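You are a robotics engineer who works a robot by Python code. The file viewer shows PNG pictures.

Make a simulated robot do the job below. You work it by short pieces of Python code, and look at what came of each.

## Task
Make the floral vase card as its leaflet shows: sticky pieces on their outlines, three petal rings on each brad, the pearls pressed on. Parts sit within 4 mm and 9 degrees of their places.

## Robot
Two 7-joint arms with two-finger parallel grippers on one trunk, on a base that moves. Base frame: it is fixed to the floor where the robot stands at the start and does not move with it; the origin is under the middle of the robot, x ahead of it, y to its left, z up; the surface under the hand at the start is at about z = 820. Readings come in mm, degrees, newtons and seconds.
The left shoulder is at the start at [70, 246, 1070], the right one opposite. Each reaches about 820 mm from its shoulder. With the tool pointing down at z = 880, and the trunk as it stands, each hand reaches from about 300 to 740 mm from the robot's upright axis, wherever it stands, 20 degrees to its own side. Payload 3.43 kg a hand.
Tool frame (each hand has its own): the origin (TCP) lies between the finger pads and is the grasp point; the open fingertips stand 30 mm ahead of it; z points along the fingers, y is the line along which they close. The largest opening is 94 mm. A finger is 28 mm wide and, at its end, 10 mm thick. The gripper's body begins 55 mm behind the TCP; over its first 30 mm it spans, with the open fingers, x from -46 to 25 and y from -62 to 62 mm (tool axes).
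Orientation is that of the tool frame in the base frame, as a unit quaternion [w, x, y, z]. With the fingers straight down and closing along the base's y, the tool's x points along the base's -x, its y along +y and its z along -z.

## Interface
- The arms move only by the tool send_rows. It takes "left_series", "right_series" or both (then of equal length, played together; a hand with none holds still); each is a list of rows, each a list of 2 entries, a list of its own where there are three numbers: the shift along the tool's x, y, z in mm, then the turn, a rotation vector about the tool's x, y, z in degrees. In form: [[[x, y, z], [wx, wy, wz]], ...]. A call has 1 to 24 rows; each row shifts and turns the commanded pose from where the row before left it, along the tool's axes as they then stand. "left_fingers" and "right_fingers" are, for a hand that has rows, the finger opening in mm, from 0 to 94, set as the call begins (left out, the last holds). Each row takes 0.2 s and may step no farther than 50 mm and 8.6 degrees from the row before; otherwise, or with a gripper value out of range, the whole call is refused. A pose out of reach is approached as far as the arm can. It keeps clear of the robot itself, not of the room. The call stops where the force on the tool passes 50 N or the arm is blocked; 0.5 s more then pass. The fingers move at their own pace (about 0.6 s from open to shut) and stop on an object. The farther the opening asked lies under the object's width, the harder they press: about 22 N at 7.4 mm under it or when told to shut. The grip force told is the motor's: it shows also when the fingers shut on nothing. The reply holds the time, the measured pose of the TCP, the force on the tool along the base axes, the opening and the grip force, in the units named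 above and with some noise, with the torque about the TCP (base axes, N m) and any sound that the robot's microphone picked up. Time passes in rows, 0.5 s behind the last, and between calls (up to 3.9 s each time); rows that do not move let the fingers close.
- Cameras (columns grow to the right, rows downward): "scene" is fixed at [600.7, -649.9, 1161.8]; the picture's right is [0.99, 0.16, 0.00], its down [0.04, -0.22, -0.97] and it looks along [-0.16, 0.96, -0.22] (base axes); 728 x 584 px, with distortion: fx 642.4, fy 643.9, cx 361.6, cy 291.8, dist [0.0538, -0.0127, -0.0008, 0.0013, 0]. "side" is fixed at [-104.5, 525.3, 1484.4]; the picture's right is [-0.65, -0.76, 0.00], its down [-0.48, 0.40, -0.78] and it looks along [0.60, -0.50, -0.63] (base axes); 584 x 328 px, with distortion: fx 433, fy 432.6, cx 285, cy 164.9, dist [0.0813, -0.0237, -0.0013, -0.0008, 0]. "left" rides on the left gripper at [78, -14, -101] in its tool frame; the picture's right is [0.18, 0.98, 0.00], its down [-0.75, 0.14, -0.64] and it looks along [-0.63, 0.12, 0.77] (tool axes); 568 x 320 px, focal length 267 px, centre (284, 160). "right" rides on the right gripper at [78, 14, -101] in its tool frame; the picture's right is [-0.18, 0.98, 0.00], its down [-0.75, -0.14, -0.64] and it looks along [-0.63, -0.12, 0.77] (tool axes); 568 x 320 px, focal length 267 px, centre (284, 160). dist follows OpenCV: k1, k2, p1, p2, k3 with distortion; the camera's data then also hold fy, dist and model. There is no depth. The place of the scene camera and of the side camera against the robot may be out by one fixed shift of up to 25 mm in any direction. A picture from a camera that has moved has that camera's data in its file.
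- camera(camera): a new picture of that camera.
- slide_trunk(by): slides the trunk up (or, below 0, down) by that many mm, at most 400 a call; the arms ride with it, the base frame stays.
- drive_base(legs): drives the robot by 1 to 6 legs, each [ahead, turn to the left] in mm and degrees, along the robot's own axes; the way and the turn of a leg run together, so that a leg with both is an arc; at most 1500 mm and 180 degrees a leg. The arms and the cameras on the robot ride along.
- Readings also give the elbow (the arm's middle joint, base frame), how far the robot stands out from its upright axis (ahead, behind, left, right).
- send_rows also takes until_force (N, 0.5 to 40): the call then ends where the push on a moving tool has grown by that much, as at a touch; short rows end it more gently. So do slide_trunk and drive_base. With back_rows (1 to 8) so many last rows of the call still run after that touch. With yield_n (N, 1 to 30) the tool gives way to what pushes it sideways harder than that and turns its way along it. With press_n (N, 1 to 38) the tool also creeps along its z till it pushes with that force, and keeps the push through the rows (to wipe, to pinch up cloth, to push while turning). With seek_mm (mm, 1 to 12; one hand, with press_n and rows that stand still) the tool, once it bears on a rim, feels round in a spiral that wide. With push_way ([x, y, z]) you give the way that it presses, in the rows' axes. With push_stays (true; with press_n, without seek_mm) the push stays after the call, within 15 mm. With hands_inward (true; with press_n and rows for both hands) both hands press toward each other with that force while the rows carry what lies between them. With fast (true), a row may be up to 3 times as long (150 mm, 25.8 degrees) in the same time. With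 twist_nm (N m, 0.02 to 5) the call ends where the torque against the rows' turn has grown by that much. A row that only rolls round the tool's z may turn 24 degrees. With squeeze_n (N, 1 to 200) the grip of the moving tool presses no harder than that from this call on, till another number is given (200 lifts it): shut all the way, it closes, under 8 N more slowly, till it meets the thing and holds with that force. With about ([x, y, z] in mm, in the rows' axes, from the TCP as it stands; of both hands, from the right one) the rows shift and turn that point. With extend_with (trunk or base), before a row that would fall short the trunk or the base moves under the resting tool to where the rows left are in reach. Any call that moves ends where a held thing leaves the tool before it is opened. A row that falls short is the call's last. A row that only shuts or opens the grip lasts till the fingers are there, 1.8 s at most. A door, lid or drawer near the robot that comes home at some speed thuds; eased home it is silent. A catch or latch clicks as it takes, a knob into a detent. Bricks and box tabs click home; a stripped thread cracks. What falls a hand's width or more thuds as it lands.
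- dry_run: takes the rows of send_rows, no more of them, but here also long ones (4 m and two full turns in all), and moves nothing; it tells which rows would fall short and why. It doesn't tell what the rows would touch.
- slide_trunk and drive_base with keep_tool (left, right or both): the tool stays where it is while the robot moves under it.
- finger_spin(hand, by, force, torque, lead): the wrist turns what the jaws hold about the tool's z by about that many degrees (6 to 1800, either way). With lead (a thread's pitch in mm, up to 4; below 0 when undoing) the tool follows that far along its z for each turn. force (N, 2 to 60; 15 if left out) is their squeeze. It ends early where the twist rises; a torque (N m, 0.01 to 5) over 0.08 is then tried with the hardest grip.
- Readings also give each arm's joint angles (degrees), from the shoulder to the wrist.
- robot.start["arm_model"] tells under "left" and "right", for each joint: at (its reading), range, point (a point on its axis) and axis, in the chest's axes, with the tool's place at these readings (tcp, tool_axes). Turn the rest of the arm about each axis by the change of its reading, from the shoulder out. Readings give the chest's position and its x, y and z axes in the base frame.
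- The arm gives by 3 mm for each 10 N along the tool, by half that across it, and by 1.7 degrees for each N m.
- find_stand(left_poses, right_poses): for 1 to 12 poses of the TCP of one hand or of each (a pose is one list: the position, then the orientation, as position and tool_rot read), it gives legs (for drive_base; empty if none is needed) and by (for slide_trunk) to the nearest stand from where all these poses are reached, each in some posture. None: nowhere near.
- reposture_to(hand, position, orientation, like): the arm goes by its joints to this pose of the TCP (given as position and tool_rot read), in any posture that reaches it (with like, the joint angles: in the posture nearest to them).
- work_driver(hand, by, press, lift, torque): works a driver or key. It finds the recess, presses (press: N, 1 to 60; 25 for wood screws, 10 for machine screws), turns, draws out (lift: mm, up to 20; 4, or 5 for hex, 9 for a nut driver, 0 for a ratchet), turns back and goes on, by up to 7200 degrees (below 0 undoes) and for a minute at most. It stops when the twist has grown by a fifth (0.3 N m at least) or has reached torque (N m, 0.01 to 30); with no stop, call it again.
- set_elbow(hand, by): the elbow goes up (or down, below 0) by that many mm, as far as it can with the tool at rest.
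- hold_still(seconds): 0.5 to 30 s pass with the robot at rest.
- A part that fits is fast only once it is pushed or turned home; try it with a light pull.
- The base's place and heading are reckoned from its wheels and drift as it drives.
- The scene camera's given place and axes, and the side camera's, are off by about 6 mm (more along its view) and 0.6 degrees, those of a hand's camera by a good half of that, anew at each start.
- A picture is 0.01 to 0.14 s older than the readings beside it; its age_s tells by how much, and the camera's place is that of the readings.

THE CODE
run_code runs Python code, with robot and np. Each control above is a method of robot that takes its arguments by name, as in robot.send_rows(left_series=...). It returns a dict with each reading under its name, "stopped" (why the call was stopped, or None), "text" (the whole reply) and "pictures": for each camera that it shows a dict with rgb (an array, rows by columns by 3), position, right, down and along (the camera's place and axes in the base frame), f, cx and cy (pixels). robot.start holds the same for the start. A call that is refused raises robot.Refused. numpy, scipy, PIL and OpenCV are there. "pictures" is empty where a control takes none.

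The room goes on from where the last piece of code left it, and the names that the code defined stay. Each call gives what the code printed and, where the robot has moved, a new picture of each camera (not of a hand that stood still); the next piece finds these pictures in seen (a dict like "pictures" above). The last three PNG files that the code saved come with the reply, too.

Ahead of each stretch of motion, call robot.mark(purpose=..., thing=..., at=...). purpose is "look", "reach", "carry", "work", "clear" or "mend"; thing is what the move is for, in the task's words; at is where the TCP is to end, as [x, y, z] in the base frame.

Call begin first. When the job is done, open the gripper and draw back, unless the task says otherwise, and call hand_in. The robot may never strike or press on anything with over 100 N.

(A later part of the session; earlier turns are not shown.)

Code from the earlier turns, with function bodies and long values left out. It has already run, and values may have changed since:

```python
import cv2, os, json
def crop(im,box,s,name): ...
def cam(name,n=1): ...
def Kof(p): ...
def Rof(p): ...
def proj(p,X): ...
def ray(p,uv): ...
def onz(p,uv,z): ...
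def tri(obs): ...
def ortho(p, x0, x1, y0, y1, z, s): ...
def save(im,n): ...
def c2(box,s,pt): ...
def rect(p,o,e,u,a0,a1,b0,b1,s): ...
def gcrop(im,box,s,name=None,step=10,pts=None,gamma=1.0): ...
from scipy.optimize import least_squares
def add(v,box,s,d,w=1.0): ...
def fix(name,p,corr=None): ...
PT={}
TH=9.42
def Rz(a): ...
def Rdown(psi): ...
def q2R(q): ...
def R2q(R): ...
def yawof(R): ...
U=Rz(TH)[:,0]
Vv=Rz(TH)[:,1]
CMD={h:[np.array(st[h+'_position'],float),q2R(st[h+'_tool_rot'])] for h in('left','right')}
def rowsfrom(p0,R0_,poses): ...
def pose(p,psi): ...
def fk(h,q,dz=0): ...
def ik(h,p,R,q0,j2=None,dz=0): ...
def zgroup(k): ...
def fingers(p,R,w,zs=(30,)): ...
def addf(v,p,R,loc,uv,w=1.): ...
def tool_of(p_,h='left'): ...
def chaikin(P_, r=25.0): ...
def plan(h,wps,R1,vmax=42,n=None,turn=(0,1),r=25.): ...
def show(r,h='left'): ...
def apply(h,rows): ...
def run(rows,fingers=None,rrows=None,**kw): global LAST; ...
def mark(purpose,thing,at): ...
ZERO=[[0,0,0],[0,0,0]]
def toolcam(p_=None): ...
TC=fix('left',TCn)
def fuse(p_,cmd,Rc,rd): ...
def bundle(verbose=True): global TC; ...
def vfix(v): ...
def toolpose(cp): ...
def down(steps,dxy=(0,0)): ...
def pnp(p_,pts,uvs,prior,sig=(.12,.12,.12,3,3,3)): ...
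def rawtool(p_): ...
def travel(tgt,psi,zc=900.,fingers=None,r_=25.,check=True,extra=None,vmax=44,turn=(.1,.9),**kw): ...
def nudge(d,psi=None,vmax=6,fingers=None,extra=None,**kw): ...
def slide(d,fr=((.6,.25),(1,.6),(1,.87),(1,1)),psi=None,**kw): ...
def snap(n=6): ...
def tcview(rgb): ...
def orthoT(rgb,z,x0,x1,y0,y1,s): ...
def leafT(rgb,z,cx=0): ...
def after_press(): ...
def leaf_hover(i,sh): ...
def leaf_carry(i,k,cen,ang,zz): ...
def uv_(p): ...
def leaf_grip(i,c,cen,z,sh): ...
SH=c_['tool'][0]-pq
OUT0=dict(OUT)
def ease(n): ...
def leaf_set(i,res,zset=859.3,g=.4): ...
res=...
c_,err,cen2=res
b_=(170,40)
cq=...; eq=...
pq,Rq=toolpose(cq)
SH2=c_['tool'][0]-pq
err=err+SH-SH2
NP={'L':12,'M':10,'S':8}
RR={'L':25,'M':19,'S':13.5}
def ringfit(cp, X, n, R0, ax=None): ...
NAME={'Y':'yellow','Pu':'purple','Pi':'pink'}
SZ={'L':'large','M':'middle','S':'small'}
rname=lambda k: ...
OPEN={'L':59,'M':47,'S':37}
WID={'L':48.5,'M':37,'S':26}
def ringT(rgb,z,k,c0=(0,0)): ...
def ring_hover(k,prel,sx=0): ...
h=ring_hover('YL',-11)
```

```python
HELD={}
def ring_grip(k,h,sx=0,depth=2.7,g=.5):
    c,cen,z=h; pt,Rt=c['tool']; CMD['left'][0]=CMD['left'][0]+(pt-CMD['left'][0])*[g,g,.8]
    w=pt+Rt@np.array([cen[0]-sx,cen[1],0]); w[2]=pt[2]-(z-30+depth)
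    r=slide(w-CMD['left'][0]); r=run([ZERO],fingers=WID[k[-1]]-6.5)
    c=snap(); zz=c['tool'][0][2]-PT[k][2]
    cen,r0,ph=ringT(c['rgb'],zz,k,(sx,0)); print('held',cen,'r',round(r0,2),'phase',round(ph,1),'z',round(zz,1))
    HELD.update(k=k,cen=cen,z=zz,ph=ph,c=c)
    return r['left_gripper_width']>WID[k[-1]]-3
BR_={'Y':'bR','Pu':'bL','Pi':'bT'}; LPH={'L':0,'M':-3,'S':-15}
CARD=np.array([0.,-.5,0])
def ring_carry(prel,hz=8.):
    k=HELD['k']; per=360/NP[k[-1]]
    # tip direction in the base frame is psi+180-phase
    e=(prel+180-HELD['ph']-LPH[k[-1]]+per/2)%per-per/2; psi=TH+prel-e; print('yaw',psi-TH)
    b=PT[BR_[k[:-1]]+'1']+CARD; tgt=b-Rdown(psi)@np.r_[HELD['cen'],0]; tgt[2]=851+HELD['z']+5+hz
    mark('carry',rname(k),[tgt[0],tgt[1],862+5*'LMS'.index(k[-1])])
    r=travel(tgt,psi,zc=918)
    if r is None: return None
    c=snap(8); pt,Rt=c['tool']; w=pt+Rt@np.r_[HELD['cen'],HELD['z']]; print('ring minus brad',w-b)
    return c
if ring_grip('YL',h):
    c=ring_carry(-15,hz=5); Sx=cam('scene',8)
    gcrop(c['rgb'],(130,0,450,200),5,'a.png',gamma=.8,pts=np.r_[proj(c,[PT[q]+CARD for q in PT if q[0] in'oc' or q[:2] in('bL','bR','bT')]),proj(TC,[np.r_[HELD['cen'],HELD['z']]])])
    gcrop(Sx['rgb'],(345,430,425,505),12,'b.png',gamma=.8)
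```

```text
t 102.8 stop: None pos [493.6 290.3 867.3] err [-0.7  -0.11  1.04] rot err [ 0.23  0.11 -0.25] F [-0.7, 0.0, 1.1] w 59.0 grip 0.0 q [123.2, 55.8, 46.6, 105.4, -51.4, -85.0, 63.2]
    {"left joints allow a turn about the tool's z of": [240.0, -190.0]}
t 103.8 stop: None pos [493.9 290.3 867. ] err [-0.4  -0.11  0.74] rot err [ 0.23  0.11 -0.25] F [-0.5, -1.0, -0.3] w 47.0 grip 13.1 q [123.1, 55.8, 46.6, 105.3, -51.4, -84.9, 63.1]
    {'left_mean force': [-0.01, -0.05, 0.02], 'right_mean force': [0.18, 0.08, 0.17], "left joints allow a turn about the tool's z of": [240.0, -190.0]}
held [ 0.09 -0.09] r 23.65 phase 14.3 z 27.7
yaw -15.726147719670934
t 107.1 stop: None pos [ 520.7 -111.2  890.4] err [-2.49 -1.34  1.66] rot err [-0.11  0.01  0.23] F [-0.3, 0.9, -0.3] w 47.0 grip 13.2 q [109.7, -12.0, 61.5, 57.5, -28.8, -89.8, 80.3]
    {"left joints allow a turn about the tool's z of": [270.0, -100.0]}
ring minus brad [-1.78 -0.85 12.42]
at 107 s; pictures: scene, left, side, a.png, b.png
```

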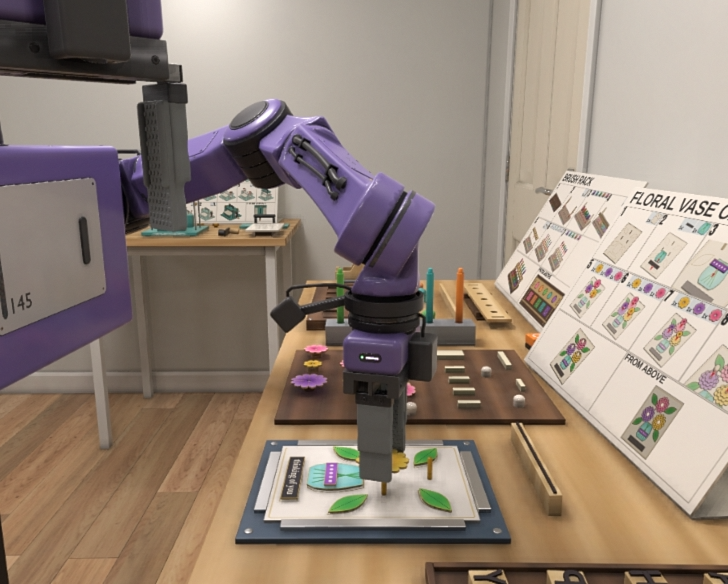

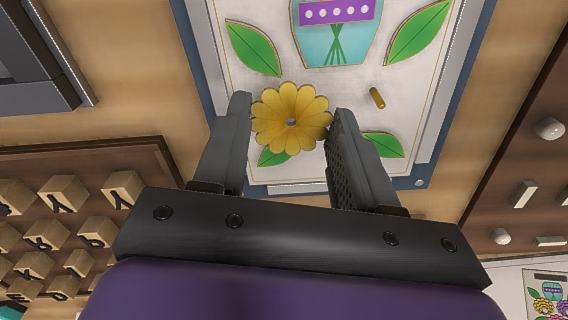

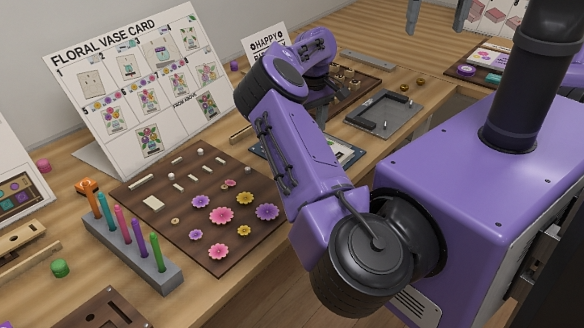

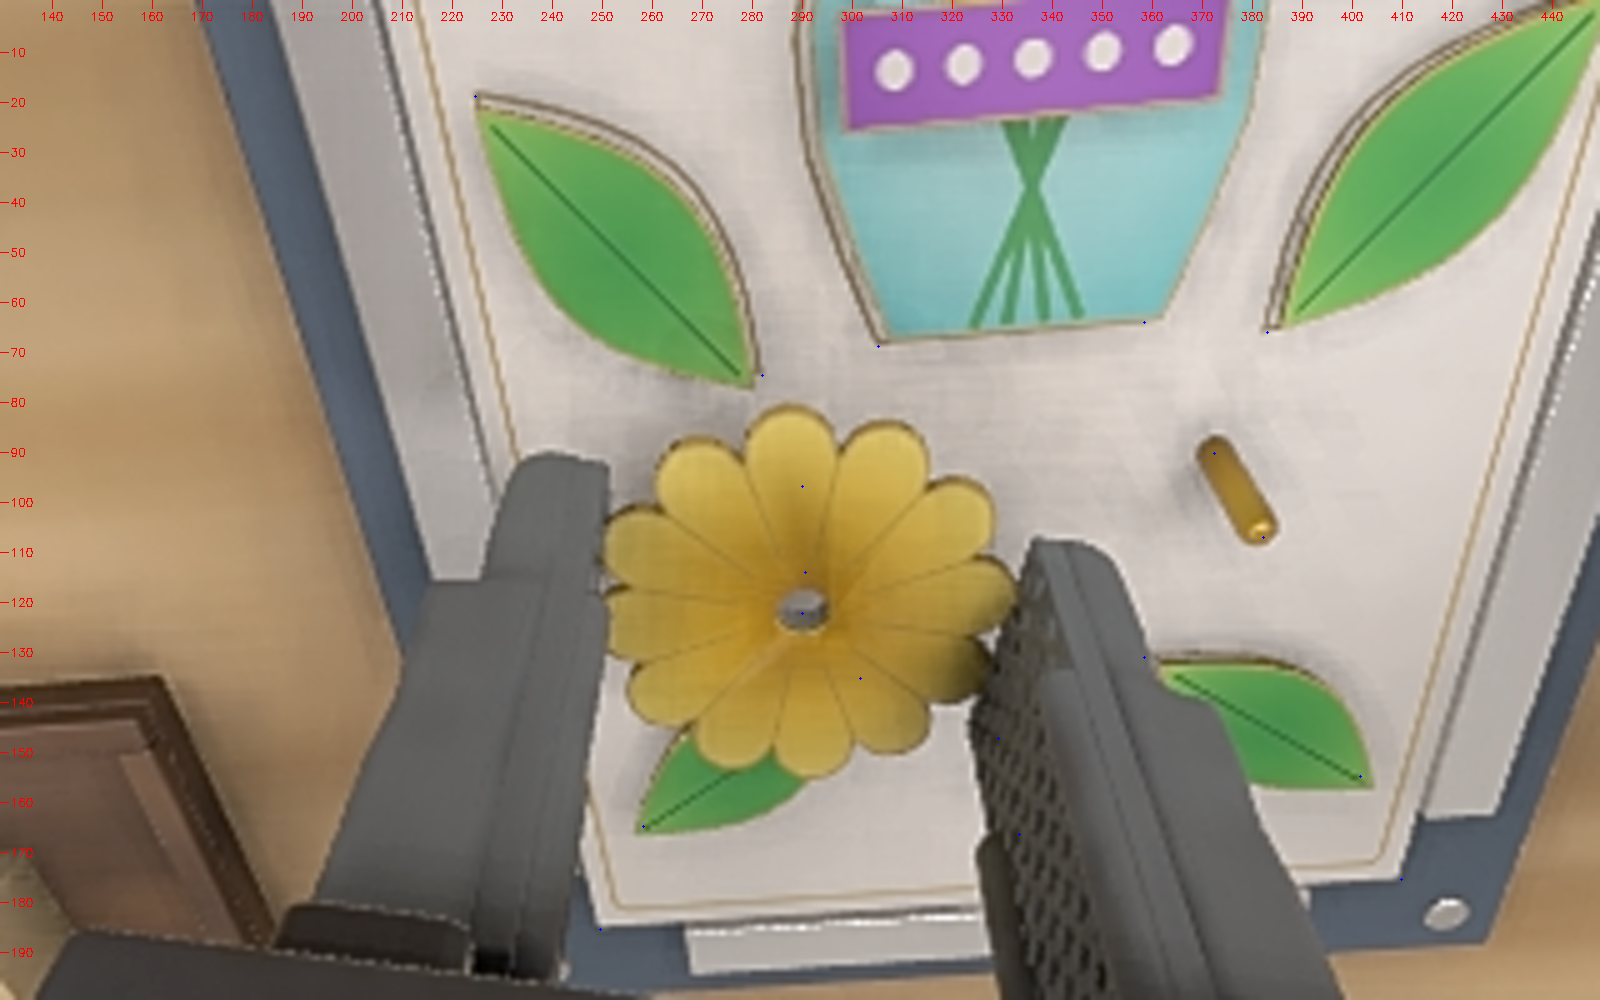

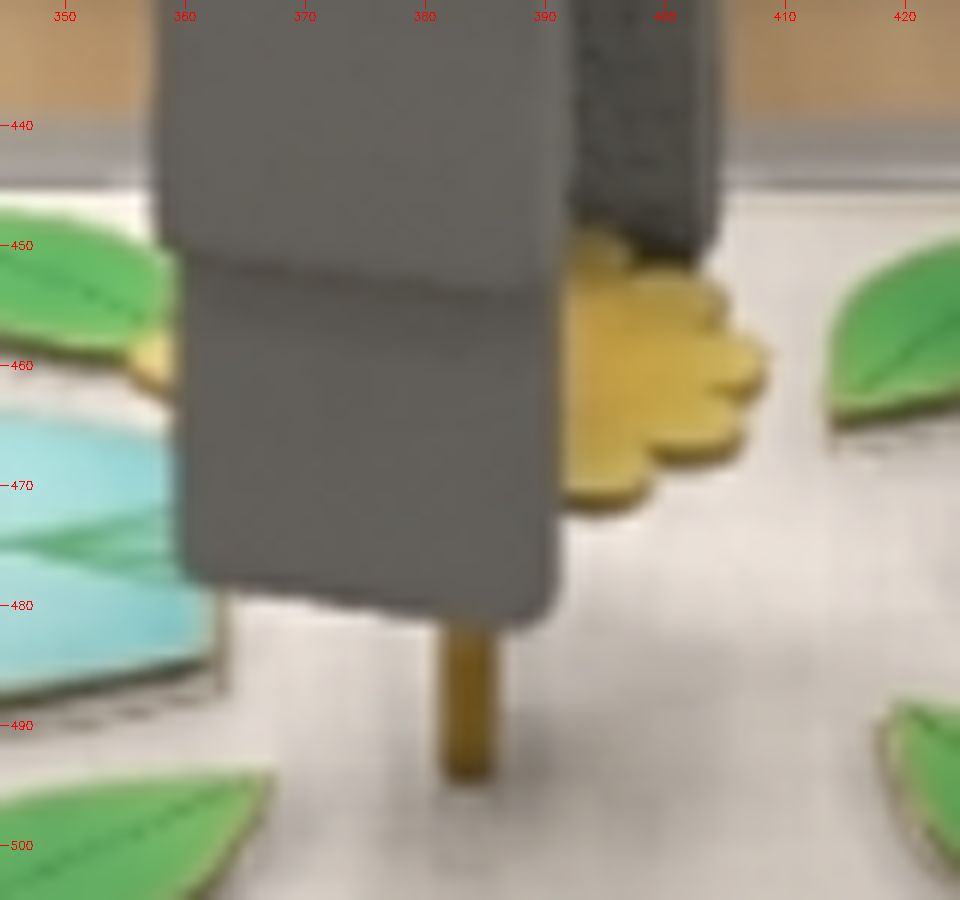

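```python
cc=(PT['cBL']+PT['cBR']+PT['cTL']+PT['cTR'])/4; ZC=cc[2]
def cw(u,v,h=0): return cc+u*U+v*Vv+[0,0,h]
b_=(130,0)
cq,eq=pnp(c,['oBRo','ovTR','oBLi','cTR','cTL','bL0','bL1'],[c2(b_,5,q) for q in[(476,93),(881,344),(1264,329),(597,927),(1400,878),(1213,453),(1260,528)]],c['un'],sig=(.1,.1,.3,3,3,1.)); print(toolpose(cq)[0],eq)
f_=lambda q,h: uv_(onz(cq,[c2(b_,5,q)],ZC+h)[0])
print('border',[f_(q,0) for q in[(450,165),(510,420),(600,830),(800,899),(1340,864),(1430,680),(1530,270)]])
VEIN={'BR':[f_((491,125),3),f_((740,375),3)],'BL':[f_((1298,313),3),f_((1594,12),3)],'TL':[f_((1176,676),3),f_((1358,776),3)],'TR':[f_((649,823),3),f_((742,770),3)]}
print(VEIN)
STEM=[(f_((973,327),3.8),f_((1015,230),3.8)),(f_((1081,317),3.8),f_((1050,230),3.8))]
DOTS=[f_(q,6.6) for q in[(894,70),(964,64),(1033,58),(1103,51),(1173,45)]]; print(DOTS)
for k,q in dict(BR=[(479,110),(752,388)],BL=[(1284,327)],TL=[(1374,787)],TR=[(634,832)]).items(): print(k,[f_(a,3) for a in q],[uv_(PT['o'+k+s_]) for s_ in 'oi'])
```

```text
[ 521.66 -110.13  891.18] 1.0151748251240207
border [array([-32.38, -66.54]), array([ -0.52, -66.13]), array([ 72.35, -66.28]), array([ 91.36, -33.89]), array([91.06, 59.41]), array([53.07, 66.01]), array([-9.03, 64.14])]
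{'BR': [array([-36.87, -60.14]), array([ -5.26, -34.78])], 'BL': [array([-7.24, 35.21]), array([-37.77,  61.84])], 'TL': [array([46.79, 26.03]), array([68.91, 57.19])], 'TR': [array([ 68.97, -57.27]), array([ 59.18, -40.92])]}
[array([-39.33, -14.44]), array([-39.26,  -6.84]), array([-39.21,   0.61]), array([-39.25,   8.13]), array([-39.19,  15.61])]
BR [array([-38.52, -61.15]), array([ -3.42, -33.41])] [array([-39.71, -61.72]), array([ -4.22, -32.14])]
BL [array([-5.61, 33.75])] [array([-39.58,  61.9 ]), array([-4.28, 32.52])]
TL [array([71.45, 60.21])] [array([71.05, 58.72]), array([44.46, 21.5 ])]
TR [array([ 70.7 , -60.03])] [array([ 71.43, -58.92]), array([ 44.63, -21.43])]
at 107 s; pictures: none, as the robot has not moved
```

```python
def seg(a,b,h,step=3.):
    a=np.array(a,float);b=np.array(b,float); n=int(np.linalg.norm(b-a)/step)+1
    Pp=np.array([cw(*(a+(b-a)*t),h) for t in np.linspace(0,1,n)]); d=cw(*b,h)-cw(*a,h); return Pp,np.tile(d/np.linalg.norm(d),(n,1))
def feats(veins=True):
    F=[(*seg((-86,s*66),(86,s*66),0),2) for s in(-1,1)]+[(*seg((s*91,-61),(s*91,61),0),2) for s in(-1,1)]
    if veins: F+=[(*seg(a,b,3,2.),1) for a,b in VEIN.values()]
    return np.vstack([f[0] for f in F]),np.vstack([f[1] for f in F]),np.concatenate([[f[2]]*len(f[0]) for f in F])
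def locate(c,veins=True,draw=None,sig=(.1,.1,.4,3,3,.8)):
    X,D,ch=feats(veins); un=dict(c['un']); un['position']=un['position']-CARD; base=fix('left',un); im=c['rgb'].astype(np.float32); x=np.zeros(6)
    for rng in(4.,2.):
        cp=fix('left',base,x); uv=proj(cp,X); t=proj(cp,X+D)-uv; t/=np.linalg.norm(t,axis=1)[:,None]; nn=np.c_[-t[:,1],t[:,0]]
        ss=np.arange(-rng-2.5,rng+2.51,.25); obs=np.full(len(X),np.nan)
        for i in range(len(X)):
            if not(4<uv[i,0]<563 and 4<uv[i,1]<315): continue
            Q=uv[i]+ss[None,:,None]*nn[i]+np.array([-2,-1,0,1,2.])[:,None,None]*t[i]
            v3=cv2.remap(im,np.float32(Q[...,0]),np.float32(Q[...,1]),cv2.INTER_CUBIC).mean(0); v=v3[:,ch[i]]
            resp=np.minimum(v[:-16],v[16:])-v[8:-8]; j=resp.argmax()
            if resp[j]<12 or j in(0,len(resp)-1): continue
            l,m,r_=v3[j],v3[j+8],v3[j+16]
            if ch[i]==2 and not(m[0]-m[2]>22 and min(l[2],r_[2])>85 and max(l[0]-l[2],r_[0]-r_[2])<40): continue
            if ch[i]==1 and not(l[1]-l[0]>15 and r_[1]-r_[0]>15): continue
            w=np.maximum(0,(l[ch[i]]+r_[ch[i]])/2-v[j+3:j+14]); obs[i]=(w*ss[j+3:j+14]).sum()/w.sum()
        ok=~np.isnan(obs); tgt=uv+obs[:,None]*nn
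        f=lambda x: np.r_[((proj(fix('left',base,x),X[ok])-tgt[ok])*nn[ok]).sum(1)/.5,x/np.array(sig)]
        s=least_squares(f,x,loss='soft_l1',f_scale=1); x=s.x
    cp=fix('left',base,x); cp['rgb']=c['rgb']; cp['tool']=toolpose(cp)
    print('locate n',ok.sum(),'(veins',int((ch[ok]==1).sum()),') rms',round(float(np.sqrt(np.mean(s.fun[:-6]**2))*.5),2),'dx',x)
    cp['pts']=tgt[ok]; return cp
cp=locate(c,veins=False); print(cp['tool'][0])
f_=lambda q,h: uv_(onz(cp,[c2(b_,5,q)],ZC+h)[0])
VEIN={'BR':[f_((491,125),3),f_((740,375),3)],'BL':[f_((1298,313),3),f_((1594,12),3)],'TL':[f_((1176,676),3),f_((1358,776),3)],'TR':[f_((649,823),3),f_((742,770),3)]}
print(VEIN,'brad L',f_((1213,453),0),f_((1260,528),22.5))
cp=locate(c); print(cp['tool'][0])
for k,(u_,v_) in dict(bR=(12,-28),bL=(12,28),bT=(58,0)).items(): PT[k+'c']=cw(u_,v_,24)
def holeT(rgb,z,c0):
    # centre of the hole from the colour ring round it
    im,X,Y=orthoT(rgb,z,c0[0]-7,c0[0]+7,c0[1]-7,c0[1]+7,10); f=im.astype(float); R_=np.hypot(X-c0[0],Y-c0[1])
    ref=np.median(f[(R_>4.6)&(R_<6)],0); ch=lambda a:a/(a.sum(-1,keepdims=True)+1)
    d=np.linalg.norm(ch(f)-ch(ref),axis=-1); thr=.5*np.percentile(d[R_<2.2],60); m=(d>thr)&(R_<4.6)
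    cs,_=cv2.findContours(m.astype(np.uint8),cv2.RETR_EXTERNAL,cv2.CHAIN_APPROX_NONE); h_=cv2.convexHull(max(cs,key=cv2.contourArea)); M=cv2.moments(h_)
    return np.array([c0[0]-7+M['m01']/M['m00']/10,c0[1]-7+M['m10']/M['m00']/10]),np.sqrt(M['m00']/np.pi)/10
print(holeT(c['rgb'],HELD['z'],HELD['cen']),HELD['cen'],holeT(HELD['c']['rgb'],HELD['z'],HELD['cen']))
pt,Rt=cp['tool']; print(uv_(pt+Rt@np.r_[HELD['cen'],HELD['z']]))
gcrop(c['rgb'],(130,0,450,200),4,'a.png',gamma=.8,pts=cp['pts'])
```

```text
locate n 90 (veins 0 ) rms 0.06 dx [ 0.   -0.03  0.16  0.37  0.34  0.34]
[ 521.83 -109.75  890.41]
{'BR': [array([-36.66, -59.75]), array([ -5.23, -34.48])], 'BL': [array([-7.32, 35.13]), array([-37.74,  61.53])], 'TL': [array([46.53, 26.11]), array([68.5 , 57.16])], 'TR': [array([ 68.83, -56.81]), array([ 59.03, -40.53])]} brad L [12.15 27.97] [11.23 27.87]
locate n 153 (veins 63 ) rms 0.15 dx [-0.03  0.09  0.24  0.91  0.46  0.21]
[ 521.76 -109.49  890.53]
(array([ 0.37, -0.2 ]), np.float64(2.8892346331113212)) [ 0.09 -0.09] (array([-0.17, -0.28]), np.float64(2.7962979730538047))
[ 10.44 -28.06]
at 107 s; pictures: a.png
```

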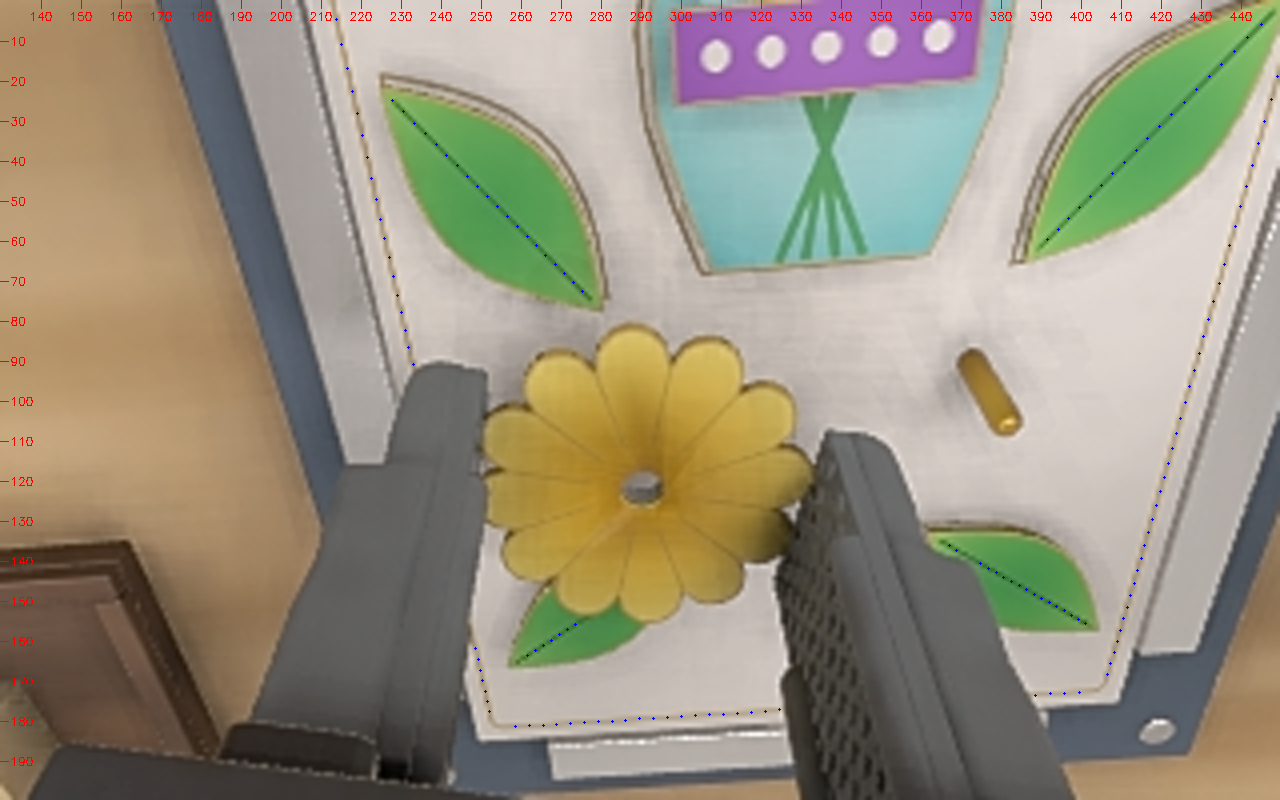

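```python
def ring_err(c,draw=True):
    global CARD
    cp=locate(c,veins=False); pt,Rt=cp['tool']; k=HELD['k']
    hc,hr=holeT(c['rgb'],HELD['z'],HELD['cen']); use=(hc*2+HELD['cen'])/3 if np.linalg.norm(hc-HELD['cen'])<1 and 2.5<hr<3.3 else HELD['cen']
    if 'use' not in HELD or HELD.get('usek')!=k: HELD['use']=use; HELD['usek']=k
    e=pt+Rt@np.r_[HELD['use'],HELD['z']]-PT[BR_[k[:-1]]+'c']
    sh=c['tool'][0]-pt; sh[2]=0; CARD=CARD*.6+sh*.4
    print('hole',hc,round(hr,2),'error u,v',round(e@U,2),round(e@Vv,2),'ring top over brad tip',round(e[2],1),'card shift',sh)
    return e
def ring_step(c,e,top=6.3,g=.5):
    pt=c['tool'][0]; goal=pt-[e[0],e[1],e[2]-top]
    CMD['left'][0]=CMD['left'][0]+(pt-CMD['left'][0])*[g,g,.7]
    r=slide(goal-CMD['left'][0],fr=((.7,.3),(1,.7),(1,1)))
    c=snap(8); return c,ring_err(c)
e=ring_err(c)
c,e=ring_step(c,e)
Sx=cam('scene',8)
gcrop(Sx['rgb'],(345,430,425,505),9,'b.png',gamma=.8)
gcrop(c['rgb'],(220,55,360,175),6,'a.png',gamma=.8)
```

```text
locate n 90 (veins 0 ) rms 0.06 dx [ 0.   -0.03  0.16  0.37  0.34  0.34]
hole [ 0.37 -0.2 ] 2.89 error u,v -1.71 -0.28 ring top over brad tip 11.4 card shift [-0.44 -0.96  0.  ]
t 107.9 stop: None pos [ 523.1 -110.5  885.5] err [ 0.07 -0.35  0.14] rot err [-0.11  0.01  0.23] F [0.3, 0.3, -0.8] w 47.0 grip 12.9 q [109.3, -12.1, 61.2, 57.2, -29.0, -89.3, 80.0]
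    {"left joints allow a turn about the tool's z of": [270.0, -100.0]}
locate n 88 (veins 0 ) rms 0.05 dx [-0.01 -0.04  0.15  0.35  0.14 -0.46]
hole [ 0.16 -0.17] 2.79 error u,v -0.75 -0.45 ring top over brad tip 7.0 card shift [ 0.07 -1.09  0.  ]
at 108 s; pictures: scene, left, side, b.png, a.png
```

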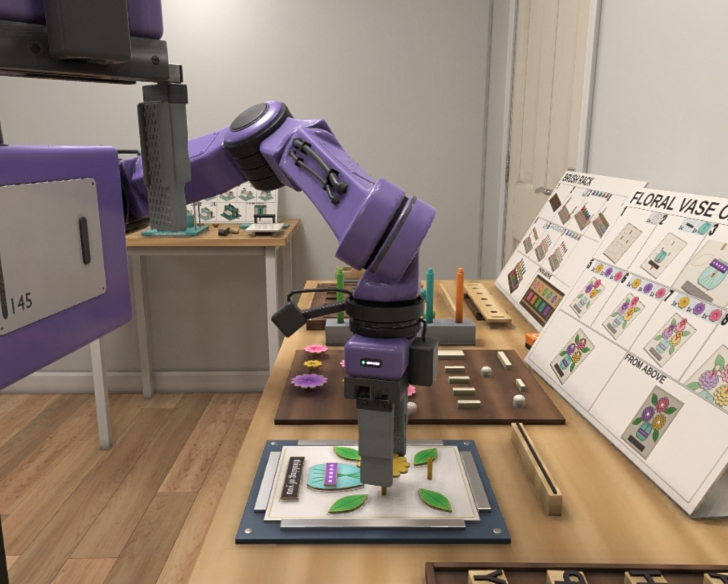

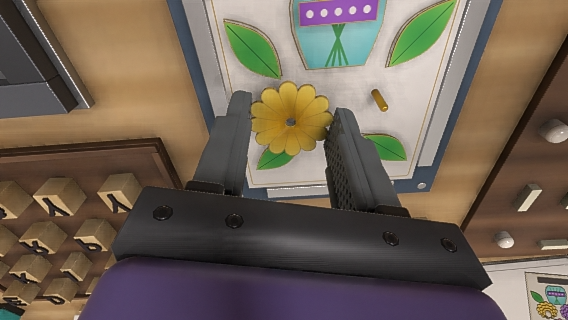

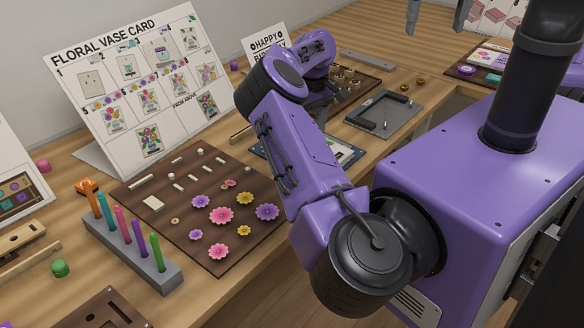

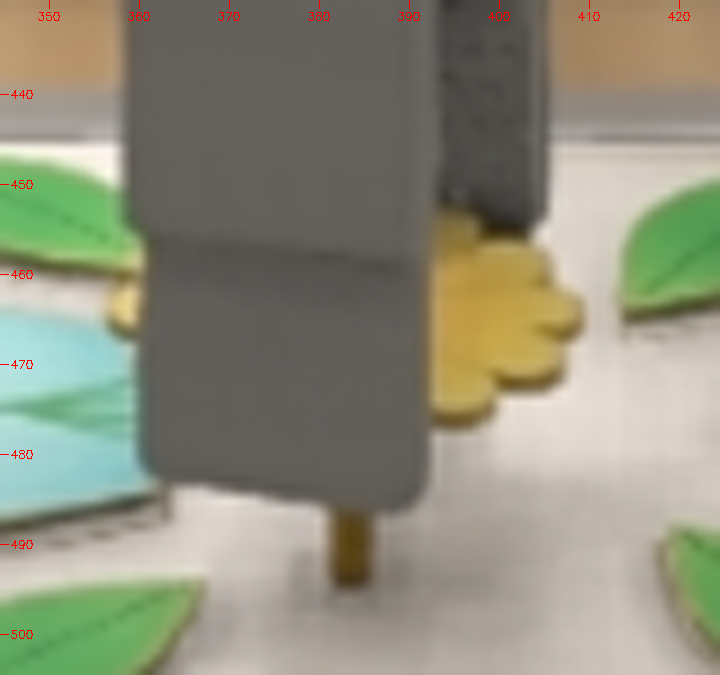

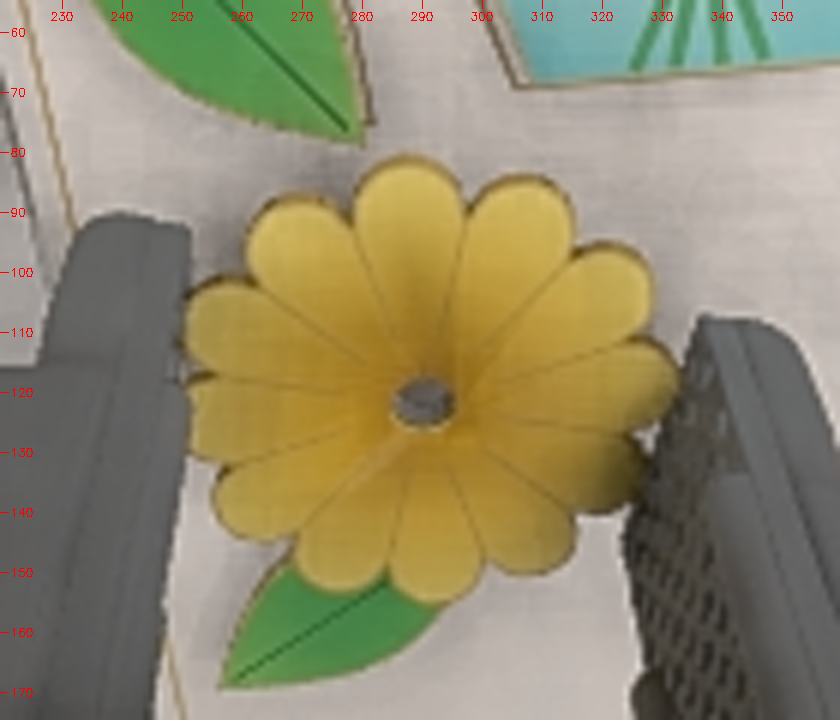

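```python
def ring_down(c,e,seat,g=1.):
    total=e[2]+24-seat
    first=[1.2,1.3,1.5,2]; rest=total-sum(first); n=max(1,int(np.ceil((rest-3)/4.5)))
    steps=first+[(rest-3)/n]*n+[2,1]
    r=run(down(steps,-g*e[:2]),until_force=4)
    c=snap(6); cp=locate(c,veins=False); pt,Rt=cp['tool']
    print('ring top over card',round(pt[2]-HELD['z']-ZC,1),'hand minus brad',(pt+Rt@np.r_[HELD['use'],0]-PT[BR_[HELD['k'][:-1]]+'c'])[:2])
    gcrop(c['rgb'],(220,55,360,175),6,'a.png',gamma=.8)
    return c,pt[2]-HELD['z']-ZC
c,ht=ring_down(c,e,5.)
Sx=cam('scene',8); gcrop(Sx['rgb'],(345,440,425,515),9,'b.png',gamma=.8)
```

```text
t 109.4 stop: stopped in row 5 (left hand): the force on the tool changed by as much as was asked; the commanded pose now lies on the row's line, as far along as the tool got pos [ 525.1 -110.4  882.7] err [ 1.4  -0.82 23.3 ] rot err [-0.11  0.01  0.23] F [-1.0, 0.1, -1.0] w 47.0 grip 12.9 q [108.9, -12.2, 60.8, 56.8, -29.0, -89.0, 79.4]
    {"left joints allow a turn about the tool's z of": [270.0, -100.0], 'stopped in row 5 (left hand)': "the force on the tool changed by as much as was asked; the commanded pose now lies on the row's line, as far along as the tool got"}
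locate n 87 (veins 0 ) rms 0.04 dx [-0.01  0.   -0.07 -0.21 -1.02 -0.1 ]
ring top over card 27.8 hand minus brad [0.73 0.  ]
at 109 s; pictures: scene, left, side, a.png, b.png
```

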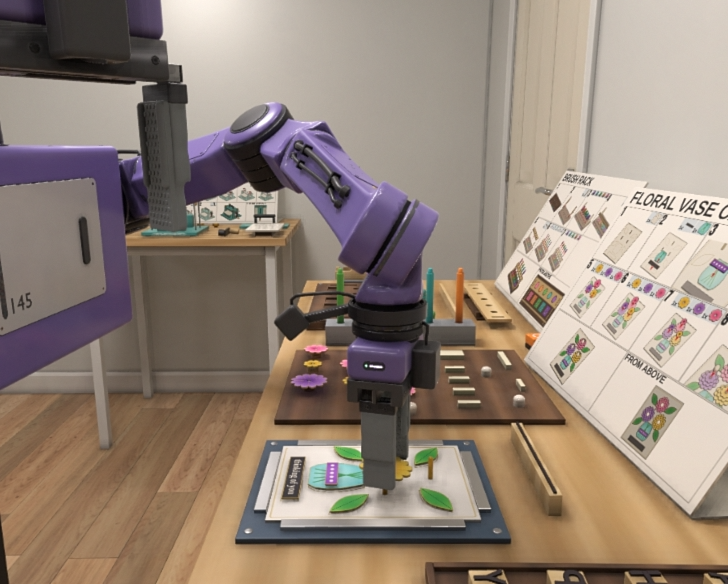

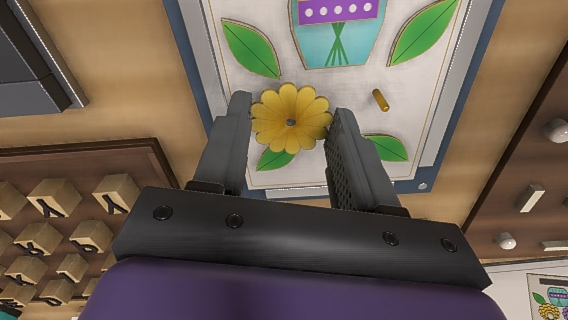

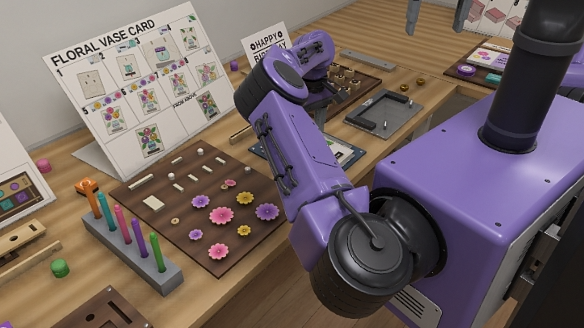

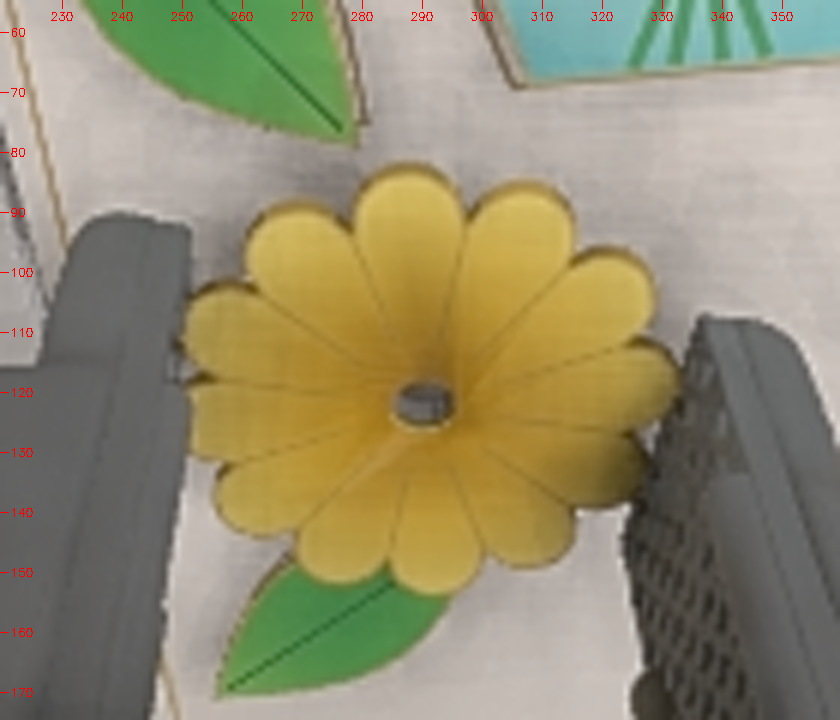

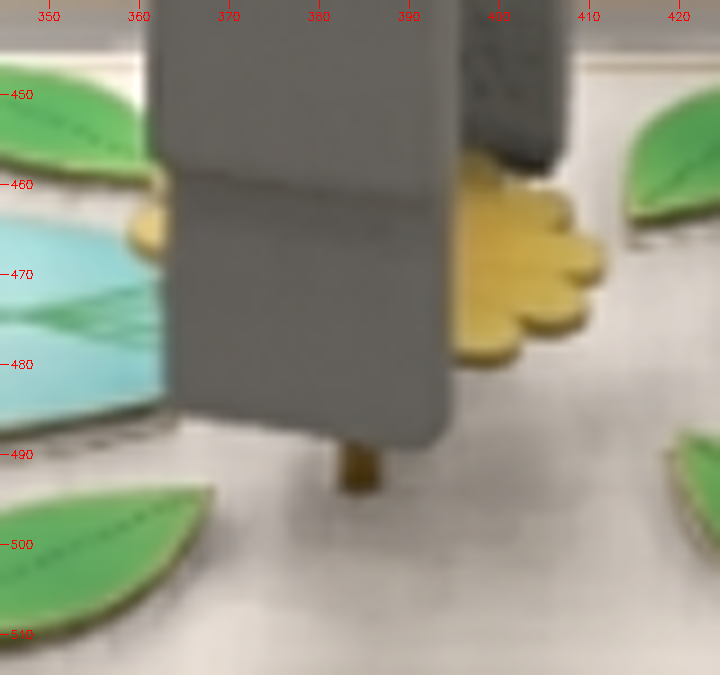

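```python
CMD['left'][0]=np.array([524.8,-110.3,882.7])
mark('carry',rname('YL'),[524,-110.3,860])
r=run(down([0,.8,.8,1,1,1.4,2,3,4,4,3,1.5,1],(-.8,0)),until_force=5)
c=snap(6); cp=locate(c,veins=False); pt,Rt=cp['tool']
print('ring top over card',round(pt[2]-HELD['z']-ZC,1),'hand minus brad',(pt+Rt@np.r_[HELD['use'],0]-PT['bRc'])[:2],'card',c['tool'][0]-pt)
gcrop(c['rgb'],(220,55,360,175),6,'a.png',gamma=.8)
Sx=cam('scene',8); gcrop(Sx['rgb'],(345,440,425,515),9,'b.png',gamma=.8)
```

```text
t 112.3 stop: None pos [ 523.9 -108.3  860.5] err [-0.1  2.   1.3] rot err [-0.12 -0.11  0.23] F [1.3, -1.7, 4.1] w 47.1 grip 12.5 q [107.3, -12.6, 59.0, 57.3, -30.7, -85.8, 78.5]
    {"left joints allow a turn about the tool's z of": [270.0, -100.0]}
locate n 70 (veins 0 ) rms 0.05 dx [-0.   -0.02  0.12 -0.28 -0.55 -1.11]
ring top over card 5.3 hand minus brad [-0.05  0.5 ] card [ 1.05 -0.51 -0.48]
at 112 s; pictures: scene, left, side, a.png, b.png
```

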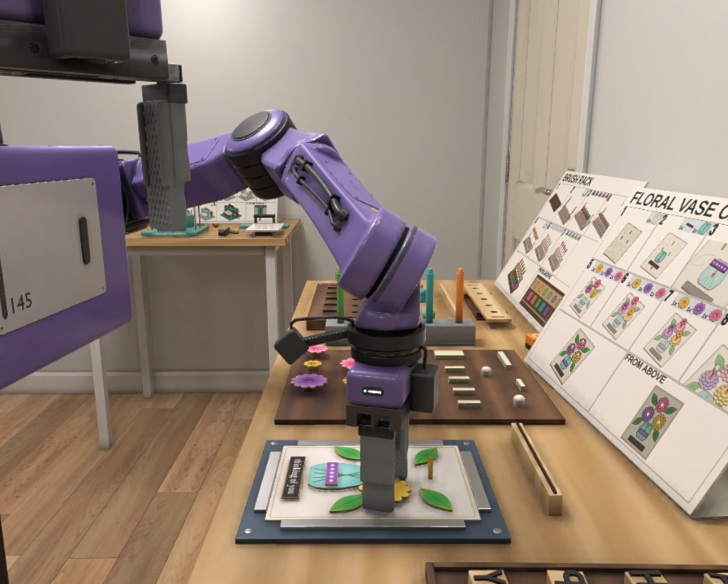

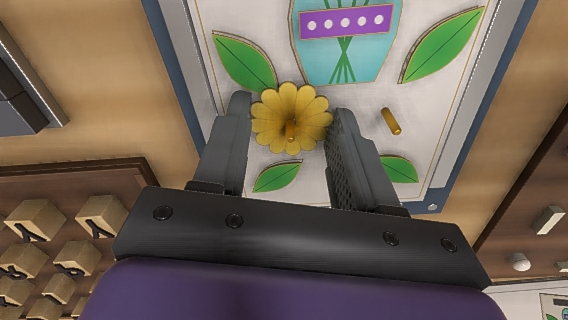

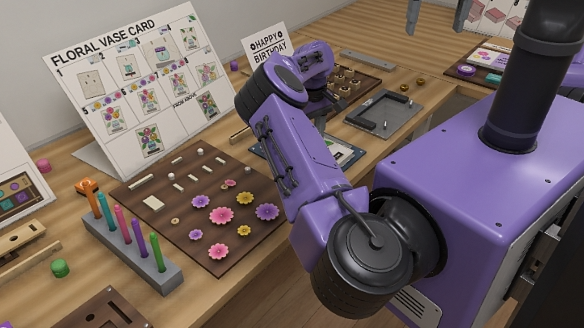

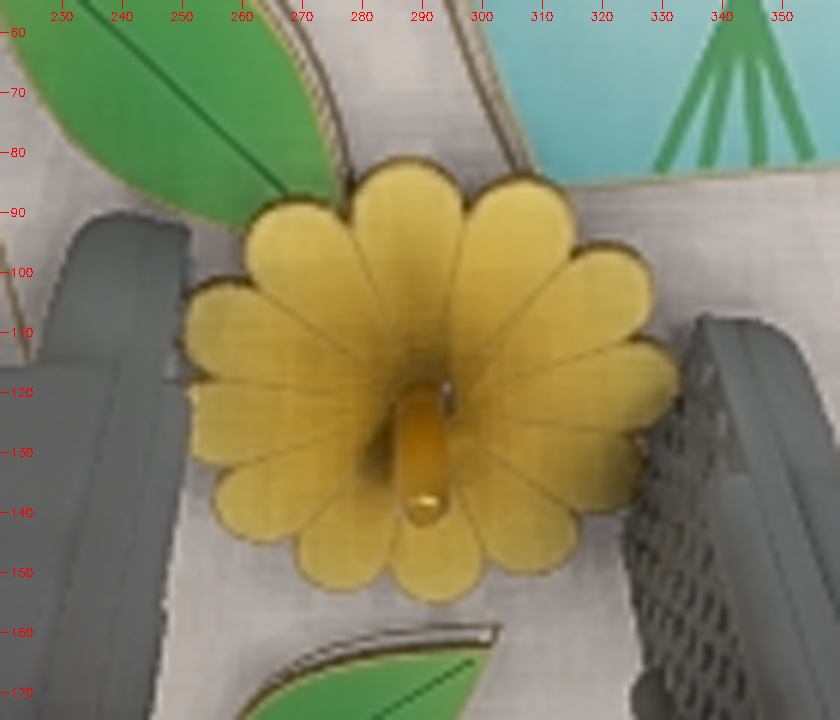

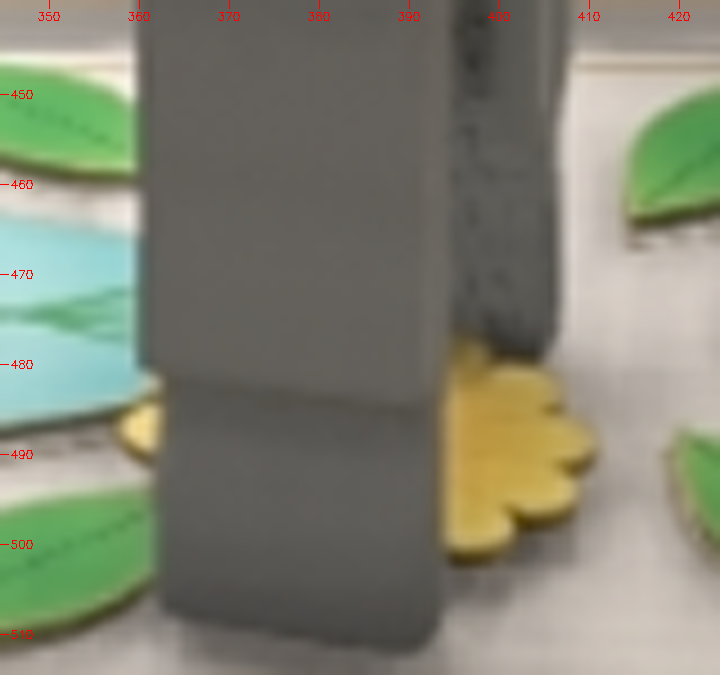

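```python
def let_go(thing,w):
    mark('clear',thing,CMD['left'][0]); r=run([ZERO],fingers=w)
    p=np.array(r['left_position']); CMD['left'][0][:2]=(CMD['left'][0][:2]+p[:2])/2
let_go(rname('YL'),55)
h=ring_hover('PuL',-28)
Sx=cam('scene',8); gcrop(Sx['rgb'],(280,435,480,525),7,'b.png',gamma=.9)
```

```text
t 113.2 stop: None pos [ 524.  -108.5  860.3] err [0.  1.8 1.1] rot err [0.   0.   0.23] F [-0.1, -0.2, 0.7] w 55.1 grip 0.0 q [107.2, -12.7, 59.0, 57.1, -30.5, -86.0, 78.5]
    {'left_mean force': [-0.35, 0.29, 0.38], 'right_mean force': [-0.07, 0.01, 0.09], "left joints allow a turn about the tool's z of": [270.0, -100.0]}
t 115.8 stop: None pos [389.1 135.1 878.9] err [-0.3  -0.12  0.94] rot err [ 0.26  0.19 -0.06] F [-0.1, 0.1, -0.2] w 59.0 grip 0.0 q [129.2, 40.3, 50.9, 125.9, -49.6, -77.0, 74.4]
    {"left joints allow a turn about the tool's z of": [290.0, -170.0]}
ring in tool [-0.78  1.14] r 23.95 phase 15.0 z 40.3 world [390.02 136.07 838.96] vs [389.4  135.22 838.96]
at 116 s; pictures: scene, left, side, a.png, b.png
```

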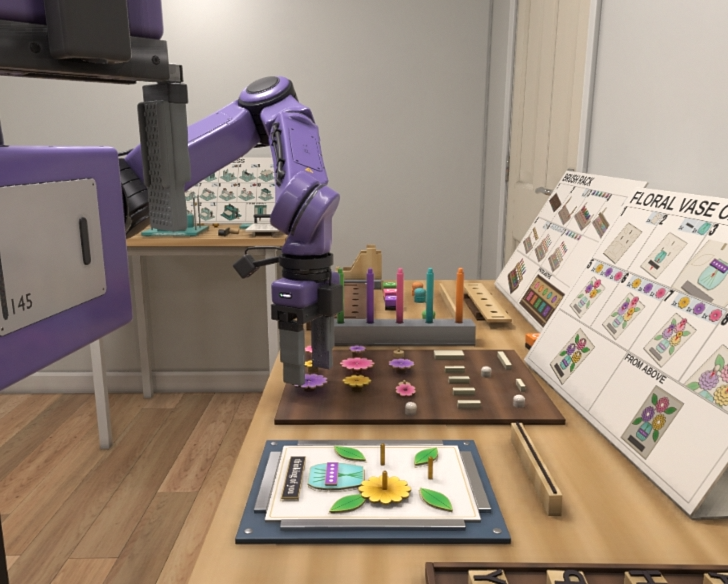

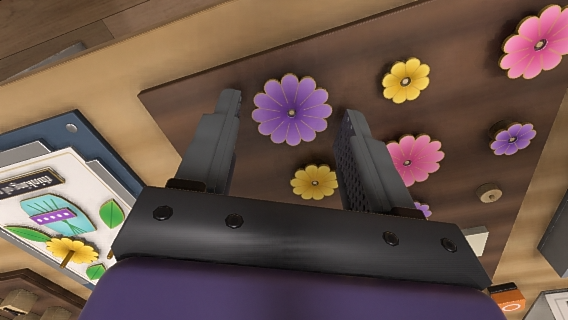

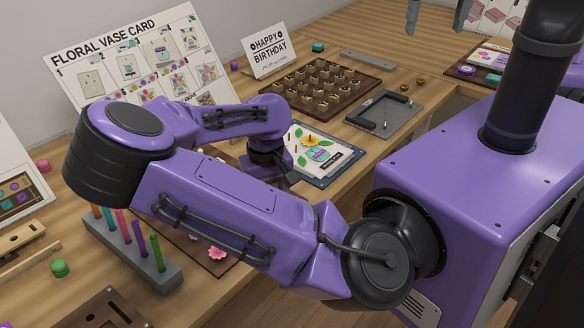

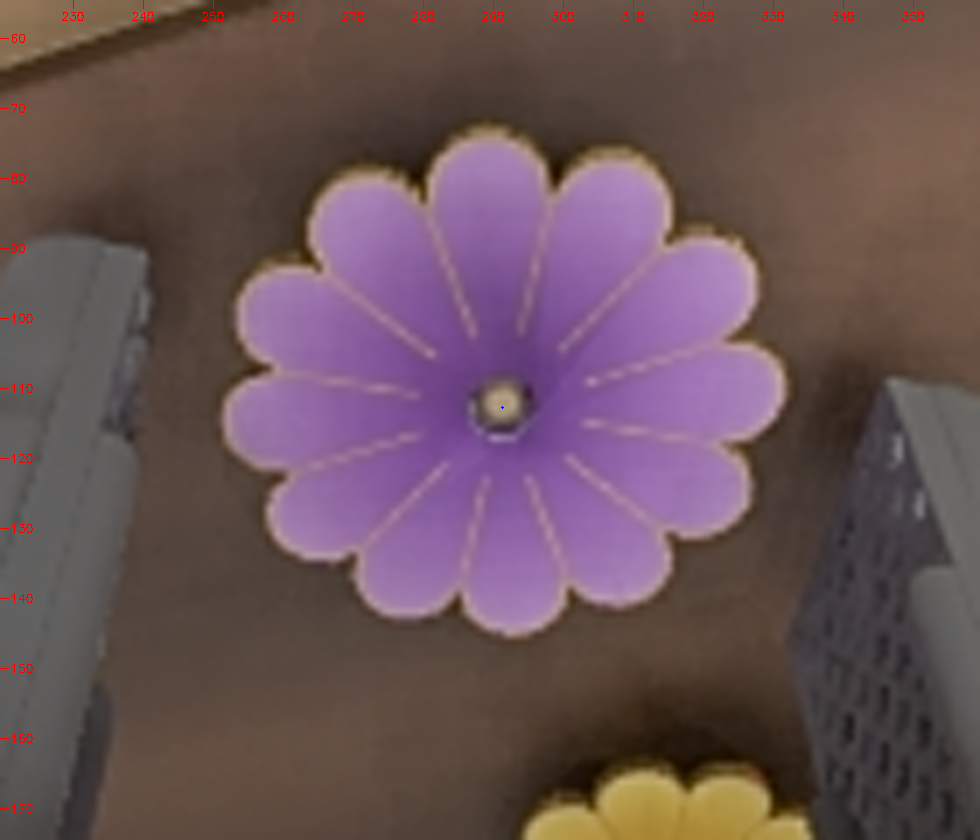

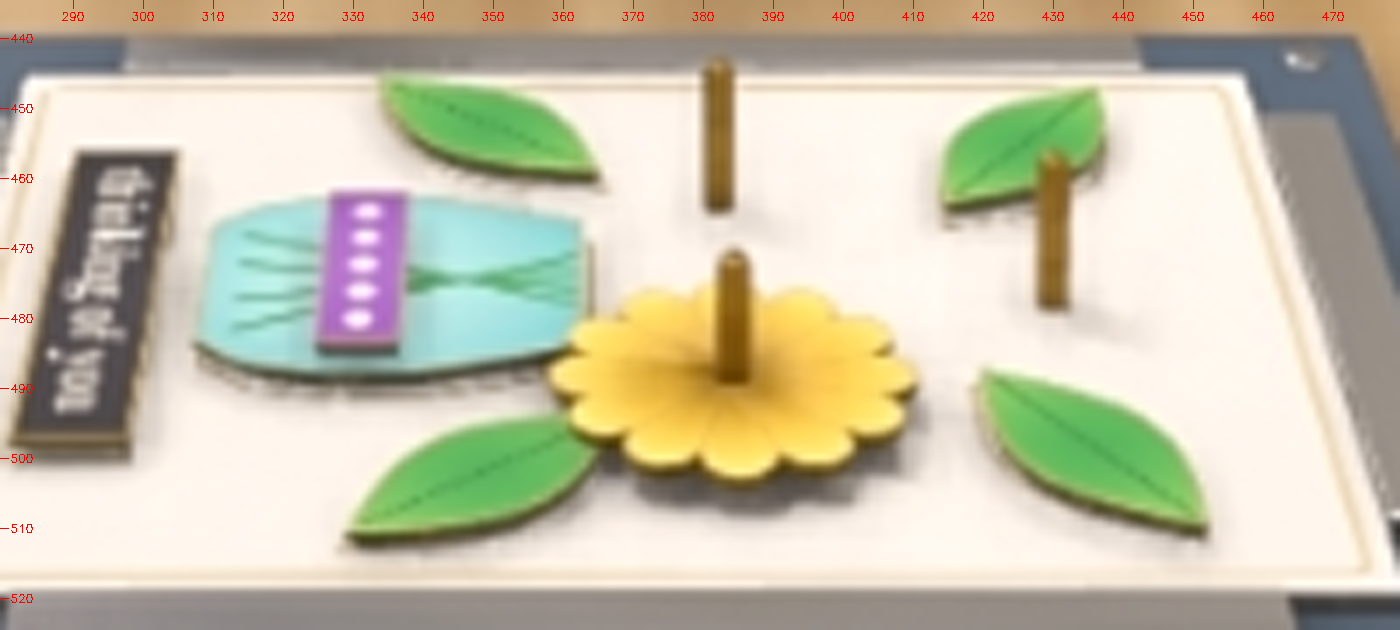

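```python
CARD=np.array([.6,-.3,0])
if ring_grip('PuL',h,depth=2.3):
    c=ring_carry(-75,hz=5)
    e=ring_err(c)
    c,e=ring_step(c,e,top=5.6)
    Sx=cam('scene',8)
    gcrop(Sx['rgb'],(335,415,435,495),9,'b.png',gamma=.8)
    gcrop(c['rgb'],(220,55,360,175),6,'a.png',gamma=.8)
```

```text
t 117.1 stop: None pos [389.8 136.  865.6] err [-0.28  0.02 -1.06] rot err [0.15 0.21 0.05] F [0.1, 0.1, 0.0] w 59.0 grip 0.0 q [127.7, 39.9, 49.7, 125.9, -52.3, -75.0, 74.2]
    {"left joints allow a turn about the tool's z of": [290.0, -180.0]}
t 118.1 stop: None pos [390.  135.8 865.3] err [-0.08 -0.18 -1.36] rot err [0.15 0.21 0.05] F [0.6, -0.4, 0.6] w 47.1 grip 13.0 q [127.7, 39.9, 49.7, 125.8, -52.3, -75.0, 74.2]
    {'left_mean force': [0.08, -0.01, -0.27], 'right_mean force': [0.08, -0.11, 0.07], "left joints allow a turn about the tool's z of": [290.0, -180.0]}
held [-0.46  0.22] r 24.12 phase 14.6 z 26.2
yaw -75.38128926484882
t 120.7 stop: None pos [515.6 -53.  885.4] err [ 1.45  1.22 -1.81] rot err [-0.19  0.12 -0.05] F [-0.2, 0.0, -0.8] w 47.1 grip 13.3 q [107.0, 2.9, 69.1, 73.6, -40.3, -91.3, 26.0]
    {"left joints allow a turn about the tool's z of": [220.0, -170.0]}
ring minus brad [0.84 1.71 8.97]
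locate n 120 (veins 0 ) rms 0.09 dx [ 0.06  0.    0.08 -0.36  0.32  0.  ]
hole [-0.25  0.06] 2.99 error u,v 0.64 1.05 ring top over brad tip 8.3 card shift [0.72 0.2  0.  ]
t 121.6 stop: None pos [513.7 -53.1 883. ] err [-0.86  0.51  0.19] rot err [-0.19  0.12 -0.05] F [-0.5, 0.2, 0.2] w 47.1 grip 13.0 q [106.8, 2.7, 68.9, 73.7, -40.6, -90.9, 26.0]
    {"left joints allow a turn about the tool's z of": [220.0, -170.0]}
locate n 114 (veins 0 ) rms 0.08 dx [ 0.02 -0.01  0.08  0.3   0.42  0.75]
hole [-0.33  0.1 ] 2.93 error u,v 0.11 0.77 ring top over brad tip 5.0 card shift [-0.1  0.4  0. ]
at 122 s; pictures: scene, left, side, b.png, a.png
```

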